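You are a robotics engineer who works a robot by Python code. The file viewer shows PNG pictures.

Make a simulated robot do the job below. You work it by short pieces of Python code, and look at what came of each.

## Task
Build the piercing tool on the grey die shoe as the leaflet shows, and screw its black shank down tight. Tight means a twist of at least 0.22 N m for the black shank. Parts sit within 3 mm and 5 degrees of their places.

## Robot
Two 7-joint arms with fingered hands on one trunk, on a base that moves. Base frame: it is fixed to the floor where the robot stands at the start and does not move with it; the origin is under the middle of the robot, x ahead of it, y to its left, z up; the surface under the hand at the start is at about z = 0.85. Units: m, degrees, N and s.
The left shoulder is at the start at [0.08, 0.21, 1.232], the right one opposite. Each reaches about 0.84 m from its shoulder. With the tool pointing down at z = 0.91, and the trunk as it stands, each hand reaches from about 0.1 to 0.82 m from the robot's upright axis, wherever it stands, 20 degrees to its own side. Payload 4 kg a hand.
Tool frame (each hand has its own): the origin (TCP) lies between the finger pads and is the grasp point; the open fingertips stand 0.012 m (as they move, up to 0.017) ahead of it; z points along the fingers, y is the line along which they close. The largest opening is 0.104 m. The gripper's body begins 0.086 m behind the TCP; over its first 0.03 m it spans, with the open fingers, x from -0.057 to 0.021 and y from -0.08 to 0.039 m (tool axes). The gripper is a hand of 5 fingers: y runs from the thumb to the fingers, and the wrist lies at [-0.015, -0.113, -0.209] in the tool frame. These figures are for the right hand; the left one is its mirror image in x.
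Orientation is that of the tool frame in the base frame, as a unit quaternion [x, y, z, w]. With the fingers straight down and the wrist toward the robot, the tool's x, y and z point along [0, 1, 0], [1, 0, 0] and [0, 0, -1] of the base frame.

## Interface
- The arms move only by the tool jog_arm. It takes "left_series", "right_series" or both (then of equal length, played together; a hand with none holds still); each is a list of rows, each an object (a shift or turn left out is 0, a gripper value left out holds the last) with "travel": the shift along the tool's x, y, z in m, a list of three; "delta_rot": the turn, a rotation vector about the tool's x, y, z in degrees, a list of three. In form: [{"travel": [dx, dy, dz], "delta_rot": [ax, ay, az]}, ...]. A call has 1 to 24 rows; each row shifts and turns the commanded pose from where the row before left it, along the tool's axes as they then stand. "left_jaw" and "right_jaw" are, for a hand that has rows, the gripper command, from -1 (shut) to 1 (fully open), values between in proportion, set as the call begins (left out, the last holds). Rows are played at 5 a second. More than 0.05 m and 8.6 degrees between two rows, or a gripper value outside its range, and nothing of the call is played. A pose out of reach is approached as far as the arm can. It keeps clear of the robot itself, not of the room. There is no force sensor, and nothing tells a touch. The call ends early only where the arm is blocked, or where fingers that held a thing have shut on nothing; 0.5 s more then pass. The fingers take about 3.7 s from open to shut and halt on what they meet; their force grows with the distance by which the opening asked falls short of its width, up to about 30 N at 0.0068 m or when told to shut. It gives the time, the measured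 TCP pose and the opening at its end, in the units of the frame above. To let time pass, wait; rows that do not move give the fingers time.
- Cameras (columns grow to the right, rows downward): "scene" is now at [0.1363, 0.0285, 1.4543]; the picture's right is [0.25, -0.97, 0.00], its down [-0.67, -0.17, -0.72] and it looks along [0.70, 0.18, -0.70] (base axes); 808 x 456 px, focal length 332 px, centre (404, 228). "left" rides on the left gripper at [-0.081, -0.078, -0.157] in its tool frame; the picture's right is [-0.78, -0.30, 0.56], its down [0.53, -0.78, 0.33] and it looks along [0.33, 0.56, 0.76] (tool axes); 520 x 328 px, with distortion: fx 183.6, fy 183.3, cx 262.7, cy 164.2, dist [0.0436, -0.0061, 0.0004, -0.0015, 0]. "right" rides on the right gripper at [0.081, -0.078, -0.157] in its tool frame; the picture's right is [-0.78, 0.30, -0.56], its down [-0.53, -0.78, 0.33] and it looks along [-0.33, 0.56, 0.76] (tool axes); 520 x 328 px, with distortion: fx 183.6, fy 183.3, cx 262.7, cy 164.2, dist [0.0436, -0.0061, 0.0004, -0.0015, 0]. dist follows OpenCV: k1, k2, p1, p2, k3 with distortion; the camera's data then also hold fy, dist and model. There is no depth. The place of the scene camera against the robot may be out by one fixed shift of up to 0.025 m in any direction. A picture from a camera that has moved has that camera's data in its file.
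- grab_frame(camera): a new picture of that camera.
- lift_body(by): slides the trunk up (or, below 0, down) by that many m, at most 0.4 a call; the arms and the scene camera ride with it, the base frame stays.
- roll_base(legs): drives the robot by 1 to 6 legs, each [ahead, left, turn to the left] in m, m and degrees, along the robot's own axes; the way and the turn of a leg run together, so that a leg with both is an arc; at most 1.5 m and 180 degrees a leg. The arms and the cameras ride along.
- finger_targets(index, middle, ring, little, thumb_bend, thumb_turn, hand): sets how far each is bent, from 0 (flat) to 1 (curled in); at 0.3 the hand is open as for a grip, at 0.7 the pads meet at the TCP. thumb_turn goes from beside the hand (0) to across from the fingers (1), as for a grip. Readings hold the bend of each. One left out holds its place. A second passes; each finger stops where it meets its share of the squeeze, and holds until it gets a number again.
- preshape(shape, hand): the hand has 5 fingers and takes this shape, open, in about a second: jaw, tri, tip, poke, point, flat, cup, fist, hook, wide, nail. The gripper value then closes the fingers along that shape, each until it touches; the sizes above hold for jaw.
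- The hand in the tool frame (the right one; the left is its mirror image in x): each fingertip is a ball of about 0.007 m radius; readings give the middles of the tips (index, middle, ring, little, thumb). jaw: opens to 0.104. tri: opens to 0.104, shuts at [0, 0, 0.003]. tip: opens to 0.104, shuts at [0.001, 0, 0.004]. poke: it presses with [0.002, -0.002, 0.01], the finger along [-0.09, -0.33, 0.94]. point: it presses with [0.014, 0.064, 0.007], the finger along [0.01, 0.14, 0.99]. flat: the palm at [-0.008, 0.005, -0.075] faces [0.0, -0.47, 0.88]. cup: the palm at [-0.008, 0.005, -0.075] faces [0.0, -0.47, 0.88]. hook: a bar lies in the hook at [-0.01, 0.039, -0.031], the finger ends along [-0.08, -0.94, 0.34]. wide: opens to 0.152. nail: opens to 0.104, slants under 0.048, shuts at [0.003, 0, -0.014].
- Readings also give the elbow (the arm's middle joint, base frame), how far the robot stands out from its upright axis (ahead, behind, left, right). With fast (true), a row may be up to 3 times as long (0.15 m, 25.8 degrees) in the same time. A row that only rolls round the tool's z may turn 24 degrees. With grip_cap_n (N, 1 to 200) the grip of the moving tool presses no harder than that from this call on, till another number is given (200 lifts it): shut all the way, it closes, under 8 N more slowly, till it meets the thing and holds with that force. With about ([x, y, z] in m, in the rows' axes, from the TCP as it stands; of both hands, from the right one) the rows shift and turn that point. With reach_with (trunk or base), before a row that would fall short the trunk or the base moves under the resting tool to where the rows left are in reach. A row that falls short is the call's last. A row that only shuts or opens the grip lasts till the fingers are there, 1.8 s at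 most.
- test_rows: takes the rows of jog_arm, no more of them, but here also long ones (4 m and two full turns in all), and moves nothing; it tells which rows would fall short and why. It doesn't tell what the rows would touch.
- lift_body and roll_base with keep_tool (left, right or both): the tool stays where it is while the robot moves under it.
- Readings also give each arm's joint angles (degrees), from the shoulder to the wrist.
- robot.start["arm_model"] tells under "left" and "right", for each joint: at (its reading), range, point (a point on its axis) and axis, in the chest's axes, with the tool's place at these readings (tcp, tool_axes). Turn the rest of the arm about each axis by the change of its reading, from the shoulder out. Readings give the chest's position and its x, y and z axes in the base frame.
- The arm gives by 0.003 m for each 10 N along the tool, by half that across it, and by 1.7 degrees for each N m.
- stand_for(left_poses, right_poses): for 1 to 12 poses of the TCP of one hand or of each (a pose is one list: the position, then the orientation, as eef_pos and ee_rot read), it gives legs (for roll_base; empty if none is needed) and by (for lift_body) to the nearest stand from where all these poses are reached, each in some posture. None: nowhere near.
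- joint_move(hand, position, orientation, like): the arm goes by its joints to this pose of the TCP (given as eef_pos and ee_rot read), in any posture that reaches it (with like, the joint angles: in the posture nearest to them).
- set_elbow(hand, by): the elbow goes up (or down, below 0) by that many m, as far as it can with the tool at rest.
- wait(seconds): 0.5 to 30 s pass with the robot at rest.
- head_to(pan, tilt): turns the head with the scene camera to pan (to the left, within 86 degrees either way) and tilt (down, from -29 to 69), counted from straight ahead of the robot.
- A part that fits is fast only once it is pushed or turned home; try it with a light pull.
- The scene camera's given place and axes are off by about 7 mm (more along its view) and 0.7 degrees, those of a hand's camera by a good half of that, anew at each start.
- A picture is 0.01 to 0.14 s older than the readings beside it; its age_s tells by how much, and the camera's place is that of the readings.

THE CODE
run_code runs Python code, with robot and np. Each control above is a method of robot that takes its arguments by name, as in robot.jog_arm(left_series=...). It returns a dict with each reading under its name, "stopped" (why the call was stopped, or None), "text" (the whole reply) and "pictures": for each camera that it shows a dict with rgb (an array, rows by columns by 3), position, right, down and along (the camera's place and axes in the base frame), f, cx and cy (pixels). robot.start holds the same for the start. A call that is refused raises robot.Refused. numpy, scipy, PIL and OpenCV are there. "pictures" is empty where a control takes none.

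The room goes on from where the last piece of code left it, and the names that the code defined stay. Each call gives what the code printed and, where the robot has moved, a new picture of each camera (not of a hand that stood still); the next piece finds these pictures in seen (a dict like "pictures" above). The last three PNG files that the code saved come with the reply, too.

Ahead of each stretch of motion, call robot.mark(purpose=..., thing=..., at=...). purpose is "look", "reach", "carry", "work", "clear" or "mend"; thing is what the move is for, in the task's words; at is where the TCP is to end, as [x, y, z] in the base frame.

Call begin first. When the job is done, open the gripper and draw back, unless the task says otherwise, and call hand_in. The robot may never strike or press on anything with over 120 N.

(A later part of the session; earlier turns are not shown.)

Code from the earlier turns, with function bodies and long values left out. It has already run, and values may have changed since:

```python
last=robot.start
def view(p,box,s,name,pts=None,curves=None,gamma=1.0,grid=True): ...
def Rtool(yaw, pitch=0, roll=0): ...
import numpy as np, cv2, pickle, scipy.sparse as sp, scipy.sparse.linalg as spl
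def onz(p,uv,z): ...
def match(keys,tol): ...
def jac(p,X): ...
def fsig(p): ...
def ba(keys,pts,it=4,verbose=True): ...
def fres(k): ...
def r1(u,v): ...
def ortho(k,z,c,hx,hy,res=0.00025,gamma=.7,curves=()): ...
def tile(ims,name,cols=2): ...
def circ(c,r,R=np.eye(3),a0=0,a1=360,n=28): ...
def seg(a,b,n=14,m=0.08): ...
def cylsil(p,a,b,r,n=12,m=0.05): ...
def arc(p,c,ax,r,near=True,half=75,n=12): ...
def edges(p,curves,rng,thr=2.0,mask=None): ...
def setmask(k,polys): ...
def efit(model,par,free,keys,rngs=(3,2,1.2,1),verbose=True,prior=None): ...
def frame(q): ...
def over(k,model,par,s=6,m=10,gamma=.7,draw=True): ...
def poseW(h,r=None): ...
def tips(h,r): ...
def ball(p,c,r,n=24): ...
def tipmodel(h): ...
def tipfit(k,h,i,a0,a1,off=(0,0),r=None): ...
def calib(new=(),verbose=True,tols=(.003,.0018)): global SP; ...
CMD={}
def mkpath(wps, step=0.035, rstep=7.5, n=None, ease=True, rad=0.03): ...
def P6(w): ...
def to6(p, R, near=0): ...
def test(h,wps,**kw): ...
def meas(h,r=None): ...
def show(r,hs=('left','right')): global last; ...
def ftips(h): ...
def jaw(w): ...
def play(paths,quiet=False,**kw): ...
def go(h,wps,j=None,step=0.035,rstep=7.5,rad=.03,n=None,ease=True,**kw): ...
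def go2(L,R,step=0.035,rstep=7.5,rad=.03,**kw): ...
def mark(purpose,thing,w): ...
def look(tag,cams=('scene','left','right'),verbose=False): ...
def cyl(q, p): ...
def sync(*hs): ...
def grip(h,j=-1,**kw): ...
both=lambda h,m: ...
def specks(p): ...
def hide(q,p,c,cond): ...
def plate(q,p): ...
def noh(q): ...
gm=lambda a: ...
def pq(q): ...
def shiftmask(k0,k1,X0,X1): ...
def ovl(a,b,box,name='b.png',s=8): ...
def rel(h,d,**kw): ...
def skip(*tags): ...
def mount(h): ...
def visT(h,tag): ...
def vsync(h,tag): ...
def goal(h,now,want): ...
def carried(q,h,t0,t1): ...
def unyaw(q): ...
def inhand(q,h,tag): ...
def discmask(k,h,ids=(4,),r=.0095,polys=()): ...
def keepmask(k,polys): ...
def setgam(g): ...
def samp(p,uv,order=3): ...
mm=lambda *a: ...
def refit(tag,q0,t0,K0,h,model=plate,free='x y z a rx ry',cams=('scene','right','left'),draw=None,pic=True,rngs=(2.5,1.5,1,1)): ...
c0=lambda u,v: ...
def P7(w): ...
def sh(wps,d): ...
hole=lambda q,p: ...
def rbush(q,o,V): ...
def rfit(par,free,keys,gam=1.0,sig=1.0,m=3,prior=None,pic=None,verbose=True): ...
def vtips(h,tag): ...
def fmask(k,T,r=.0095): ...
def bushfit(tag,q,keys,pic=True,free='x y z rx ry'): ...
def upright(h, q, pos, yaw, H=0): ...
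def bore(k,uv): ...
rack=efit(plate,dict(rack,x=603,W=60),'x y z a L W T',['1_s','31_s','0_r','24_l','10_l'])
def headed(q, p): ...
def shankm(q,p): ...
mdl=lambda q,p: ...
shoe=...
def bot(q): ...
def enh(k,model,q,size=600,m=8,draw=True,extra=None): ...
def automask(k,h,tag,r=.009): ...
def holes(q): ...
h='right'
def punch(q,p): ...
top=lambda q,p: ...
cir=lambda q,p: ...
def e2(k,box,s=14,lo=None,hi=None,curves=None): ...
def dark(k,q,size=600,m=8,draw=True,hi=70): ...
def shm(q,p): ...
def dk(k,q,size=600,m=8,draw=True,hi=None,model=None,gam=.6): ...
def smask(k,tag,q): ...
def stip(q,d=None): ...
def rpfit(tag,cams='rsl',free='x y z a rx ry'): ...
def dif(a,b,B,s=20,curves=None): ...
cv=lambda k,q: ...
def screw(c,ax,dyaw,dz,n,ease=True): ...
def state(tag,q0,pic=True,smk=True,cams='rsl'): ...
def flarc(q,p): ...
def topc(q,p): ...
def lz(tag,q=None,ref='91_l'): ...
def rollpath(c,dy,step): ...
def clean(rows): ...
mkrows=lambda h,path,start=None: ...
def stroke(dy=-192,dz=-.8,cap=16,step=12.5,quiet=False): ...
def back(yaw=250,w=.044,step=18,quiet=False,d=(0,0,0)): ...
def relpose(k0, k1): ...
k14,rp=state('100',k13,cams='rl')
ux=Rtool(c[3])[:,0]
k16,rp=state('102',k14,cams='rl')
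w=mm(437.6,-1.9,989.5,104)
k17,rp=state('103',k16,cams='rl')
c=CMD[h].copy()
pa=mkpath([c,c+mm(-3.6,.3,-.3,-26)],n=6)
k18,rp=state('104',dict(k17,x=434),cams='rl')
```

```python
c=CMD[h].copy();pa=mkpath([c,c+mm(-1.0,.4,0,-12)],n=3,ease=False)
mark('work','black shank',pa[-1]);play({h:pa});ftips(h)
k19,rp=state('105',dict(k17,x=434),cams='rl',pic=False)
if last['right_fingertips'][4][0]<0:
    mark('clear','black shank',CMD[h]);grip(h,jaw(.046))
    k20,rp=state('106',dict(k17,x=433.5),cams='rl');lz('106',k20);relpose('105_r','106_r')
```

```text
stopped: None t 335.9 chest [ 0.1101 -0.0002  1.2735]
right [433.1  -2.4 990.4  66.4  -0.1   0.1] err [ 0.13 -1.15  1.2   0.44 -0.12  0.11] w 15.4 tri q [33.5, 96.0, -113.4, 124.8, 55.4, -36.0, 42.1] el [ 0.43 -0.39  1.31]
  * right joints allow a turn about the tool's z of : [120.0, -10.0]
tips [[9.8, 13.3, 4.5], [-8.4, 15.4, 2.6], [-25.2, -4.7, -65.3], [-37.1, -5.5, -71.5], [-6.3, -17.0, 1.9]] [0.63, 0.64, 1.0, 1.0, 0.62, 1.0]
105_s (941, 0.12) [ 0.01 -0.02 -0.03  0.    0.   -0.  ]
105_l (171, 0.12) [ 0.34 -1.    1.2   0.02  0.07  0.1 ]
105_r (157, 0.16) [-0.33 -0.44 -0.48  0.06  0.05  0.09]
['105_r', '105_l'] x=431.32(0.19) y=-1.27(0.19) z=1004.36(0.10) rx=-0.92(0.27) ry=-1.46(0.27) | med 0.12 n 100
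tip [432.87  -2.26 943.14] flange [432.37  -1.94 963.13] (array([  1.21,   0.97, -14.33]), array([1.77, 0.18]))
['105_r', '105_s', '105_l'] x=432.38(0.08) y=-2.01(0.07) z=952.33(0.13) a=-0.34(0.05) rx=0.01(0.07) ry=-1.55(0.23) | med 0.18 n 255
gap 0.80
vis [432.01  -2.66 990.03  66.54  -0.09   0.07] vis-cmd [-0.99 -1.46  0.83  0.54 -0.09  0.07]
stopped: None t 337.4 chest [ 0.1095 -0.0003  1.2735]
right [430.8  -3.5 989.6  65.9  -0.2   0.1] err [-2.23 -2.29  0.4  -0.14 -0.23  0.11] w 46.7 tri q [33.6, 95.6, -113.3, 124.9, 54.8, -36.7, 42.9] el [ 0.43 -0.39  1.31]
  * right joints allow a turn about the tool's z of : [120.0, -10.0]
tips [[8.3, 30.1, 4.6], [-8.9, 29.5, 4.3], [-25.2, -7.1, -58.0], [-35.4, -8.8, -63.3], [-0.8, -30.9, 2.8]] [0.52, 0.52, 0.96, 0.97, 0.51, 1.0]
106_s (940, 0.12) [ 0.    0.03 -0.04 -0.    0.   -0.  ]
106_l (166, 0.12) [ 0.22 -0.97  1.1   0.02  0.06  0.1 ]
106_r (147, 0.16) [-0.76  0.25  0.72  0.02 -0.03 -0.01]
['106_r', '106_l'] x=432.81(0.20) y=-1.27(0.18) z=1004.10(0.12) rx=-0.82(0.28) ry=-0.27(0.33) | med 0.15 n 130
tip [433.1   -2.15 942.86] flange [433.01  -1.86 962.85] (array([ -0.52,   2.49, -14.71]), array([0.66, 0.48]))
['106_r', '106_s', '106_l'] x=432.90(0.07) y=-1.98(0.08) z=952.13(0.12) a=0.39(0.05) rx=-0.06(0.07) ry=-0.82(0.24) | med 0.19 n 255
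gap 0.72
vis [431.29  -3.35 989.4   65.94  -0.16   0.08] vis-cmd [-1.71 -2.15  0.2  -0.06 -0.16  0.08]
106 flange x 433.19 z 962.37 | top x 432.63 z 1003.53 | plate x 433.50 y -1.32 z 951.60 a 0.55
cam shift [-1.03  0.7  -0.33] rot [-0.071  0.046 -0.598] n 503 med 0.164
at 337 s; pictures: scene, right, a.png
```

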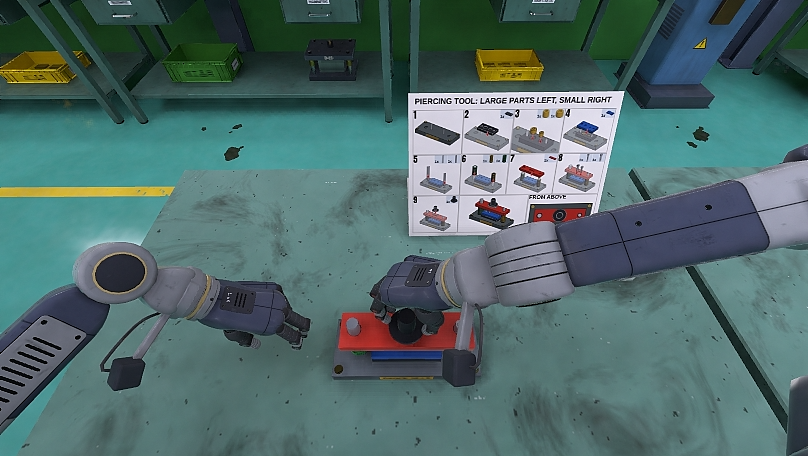

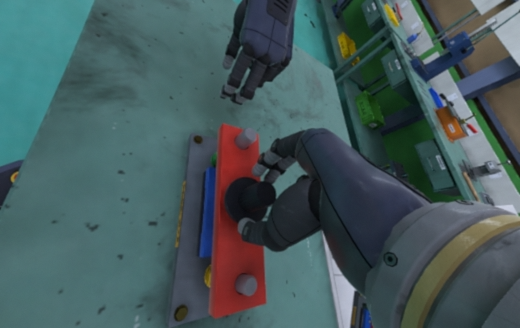

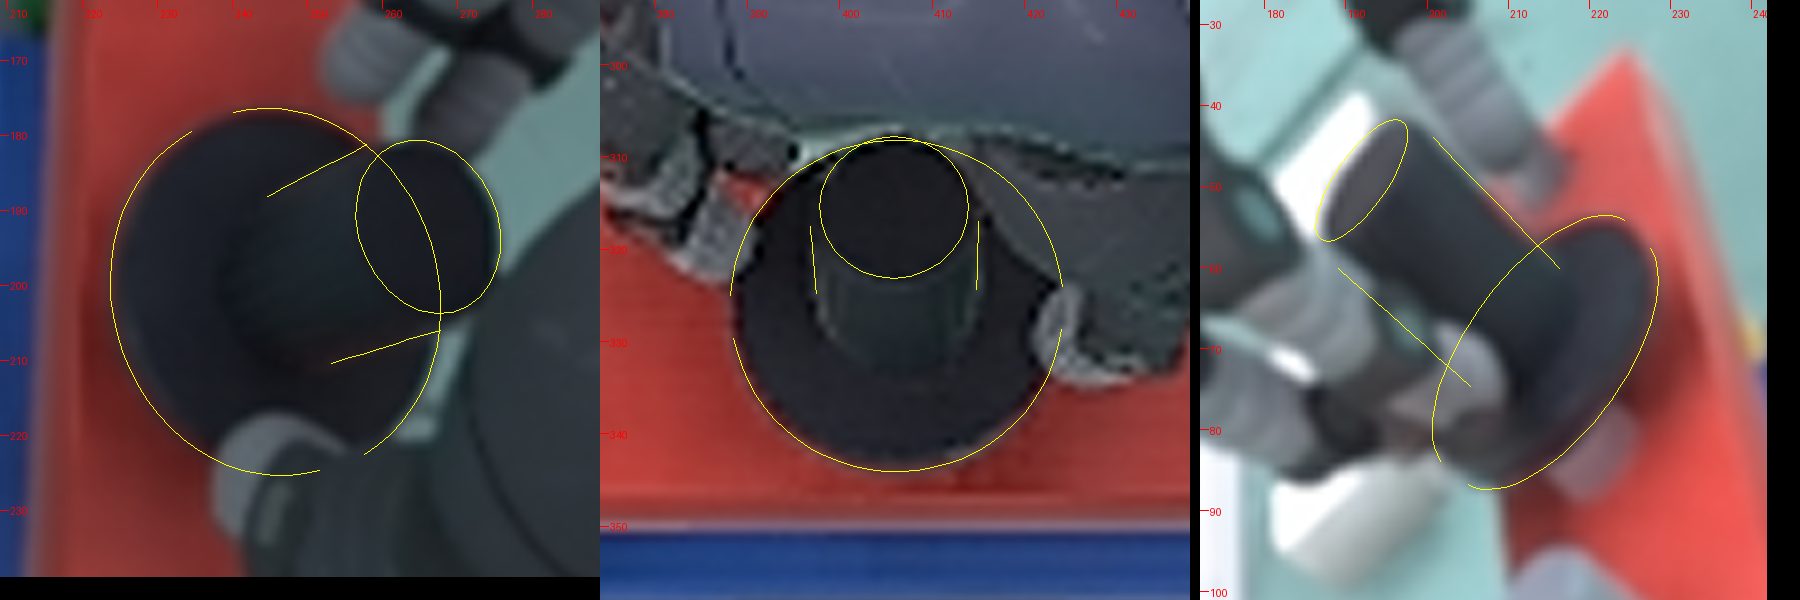

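```python
R_=[CMD['right']+mm(0,0,55),mm(400,-270,1070,58)]
L_=[CMD['left']+mm(0,15,40),mm(390,290,1050,-62)]
test('right',R_);test('left',L_)
mark('clear','piercing tool',R_[-1])
go2(L_,R_,left_jaw=jaw(.085),right_jaw=jaw(.085))
look('107')
K=['107_r','107_s','107_l']
kf=efit(shm,dict(k20,rx=0,ry=0),'x y z rx ry',K,rngs=(2,1,1));print(stip(kf,0))
rp=rpfit('107')
print('shoe before');pq(shoe);efit(plate,noh(shoe),'x y a',K,rngs=(2,1,1))
print('rack before');pq(rack);efit(plate,noh(rack),'x y a',['107_r','107_l'],rngs=(2,1,1))
for y,z,D in ((80.5,977.2,19),(-83.5,969,15)):
    efit(cyl,dict(x=433,y=y,z=z,D=D,H=z-952.2,rx=0,ry=0),'x y z D',K,rngs=(1.5,1,1))
tile([over(k,plate,dict(noh(shoe),z=960,T=110),850,m=14,gamma=.8,draw=False) for k in K]+[view('107_s',(405,90,625,240),3.8,None)],'a.png',2)
```

```text
every row is in reach
every row is in reach
stopped: None t 341.8 chest [ 0.1094 -0.001   1.2731]
left [ 390.8  292.3 1048.   -61.5    0.1   -0.4] err [ 0.76  2.35 -2.    0.48  0.07 -0.41] w 84.2 tri q [106.7, 53.5, -72.1, 123.5, 96.1, -99.2, -46.5] el [0.1  0.43 1.09]
right [ 398.3 -272.9 1069.5   57.8    0.    -0.1] err [-1.66 -2.92 -0.5  -0.18  0.01 -0.11] w 84.9 tri q [102.4, 56.0, -68.8, 127.3, 96.7, -96.7, -36.1] el [ 0.12 -0.44  1.1 ]
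  * left joints allow a turn about the tool's z of : [170.0, -50.0]
  * right joints allow a turn about the tool's z of : [40.0, -160.0]
107_s (1114, 0.14) [ 0.15  0.04 -0.01 -0.    0.01  0.  ]
107_l (198, 0.15) [-0.59 -0.06 -0.32 -0.01  0.04  0.03]
107_r (249, 0.19) [ 0.02 -0.37 -0.38  0.06 -0.    0.01]
['107_r', '107_s', '107_l'] x=432.50(0.10) y=-1.72(0.12) z=1004.13(0.09) rx=0.02(0.24) ry=-0.91(0.18) | med 0.13 n 318
[433.16  -1.71 962.88]
['107_r', '107_s', '107_l'] x=432.92(0.07) y=-1.82(0.10) z=952.07(0.13) a=0.28(0.06) rx=-0.12(0.08) ry=-1.35(0.25) | med 0.17 n 285
shoe before
{'x': 432.95, 'y': -1.7, 'z': 874.39, 'a': 0.41, 'rx': 0.0, 'ry': 0.0}
['107_r', '107_s', '107_l'] x=433.07(0.06) y=-1.38(0.12) a=0.55(0.05) | med 0.22 n 260
rack before
{'x': 605.65, 'y': -345.28, 'z': 877.25, 'a': 0.44, 'rx': 0.0, 'ry': 0.0}
['107_r', '107_l'] x=607.29(0.24) y=-345.32(0.14) a=-0.06(0.16) | med 0.23 n 150
['107_r', '107_s', '107_l'] x=432.43(0.10) y=80.70(0.11) z=975.84(0.15) D=19.26(0.14) | med 0.15 n 178
['107_r', '107_s', '107_l'] x=433.66(0.12) y=-83.51(0.14) z=967.18(0.18) D=15.84(0.17) | med 0.20 n 180
at 342 s; pictures: scene, right, left, a.png
```

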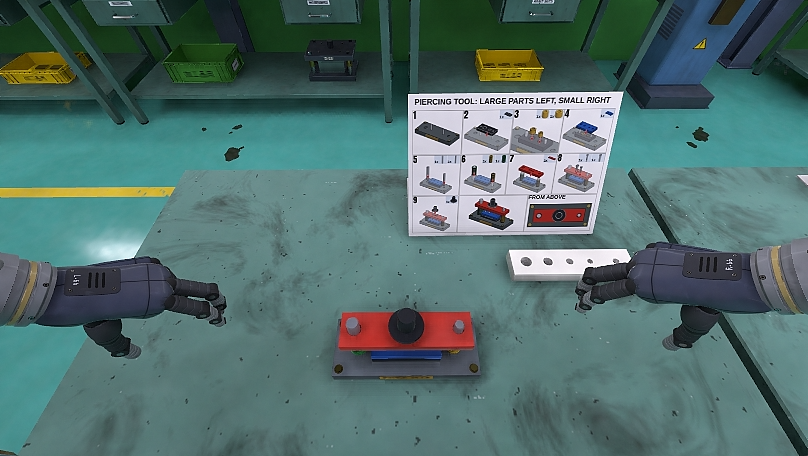

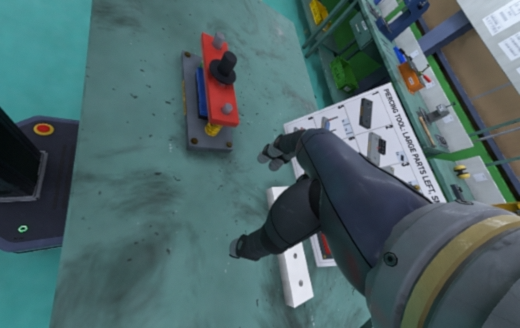

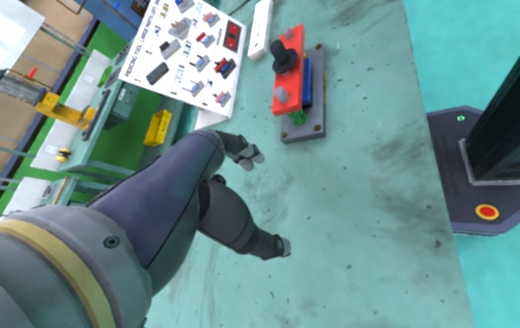

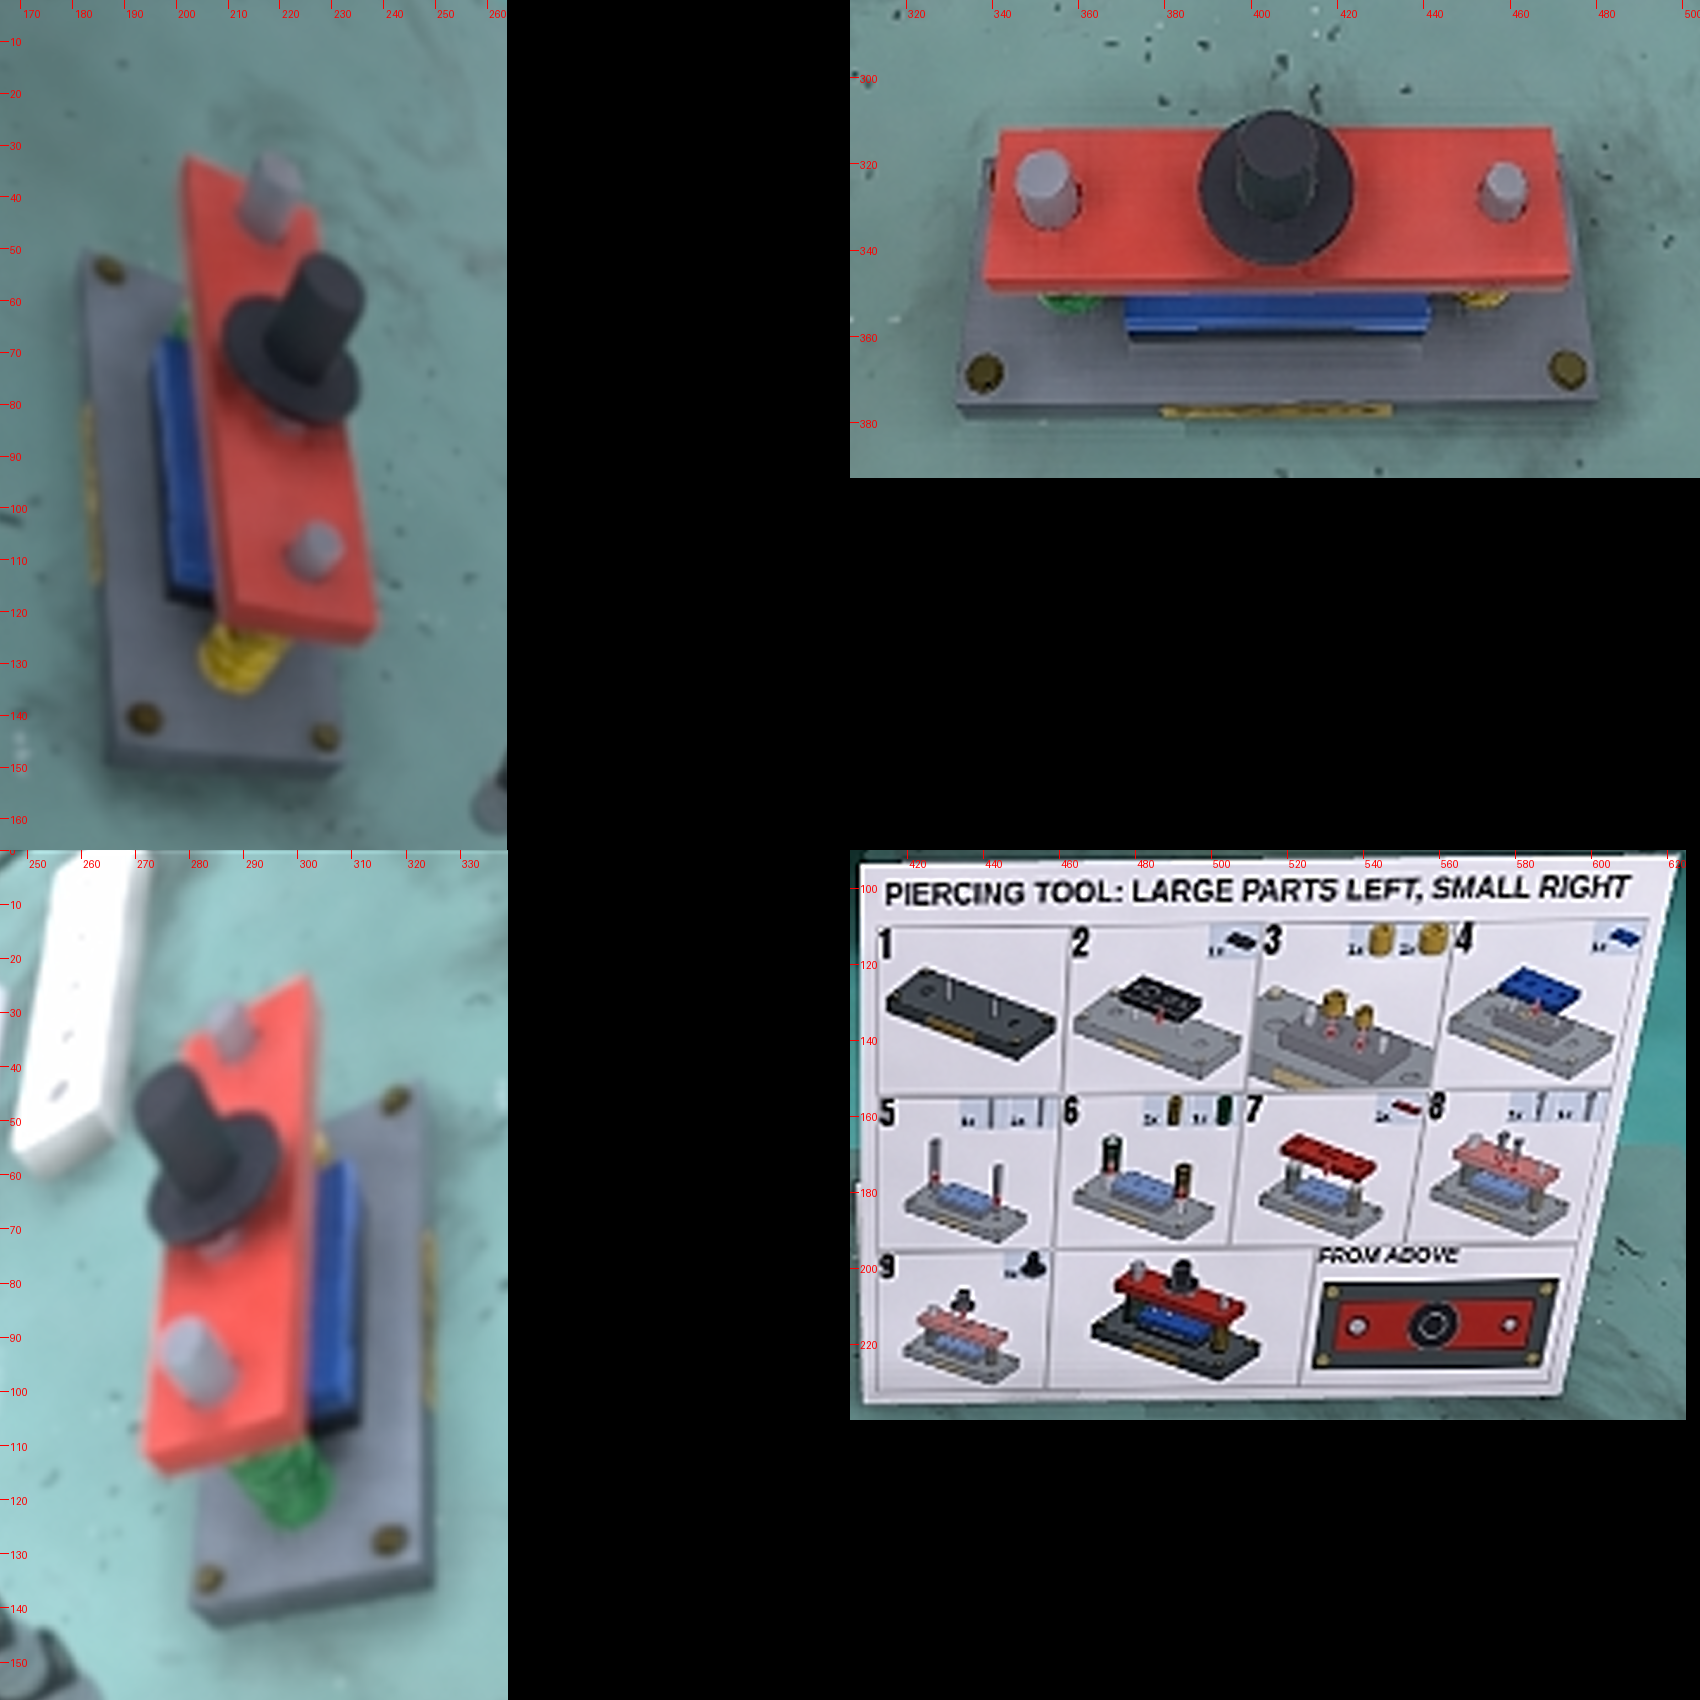

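Request:
hand_in()

```text
Handed in.
```

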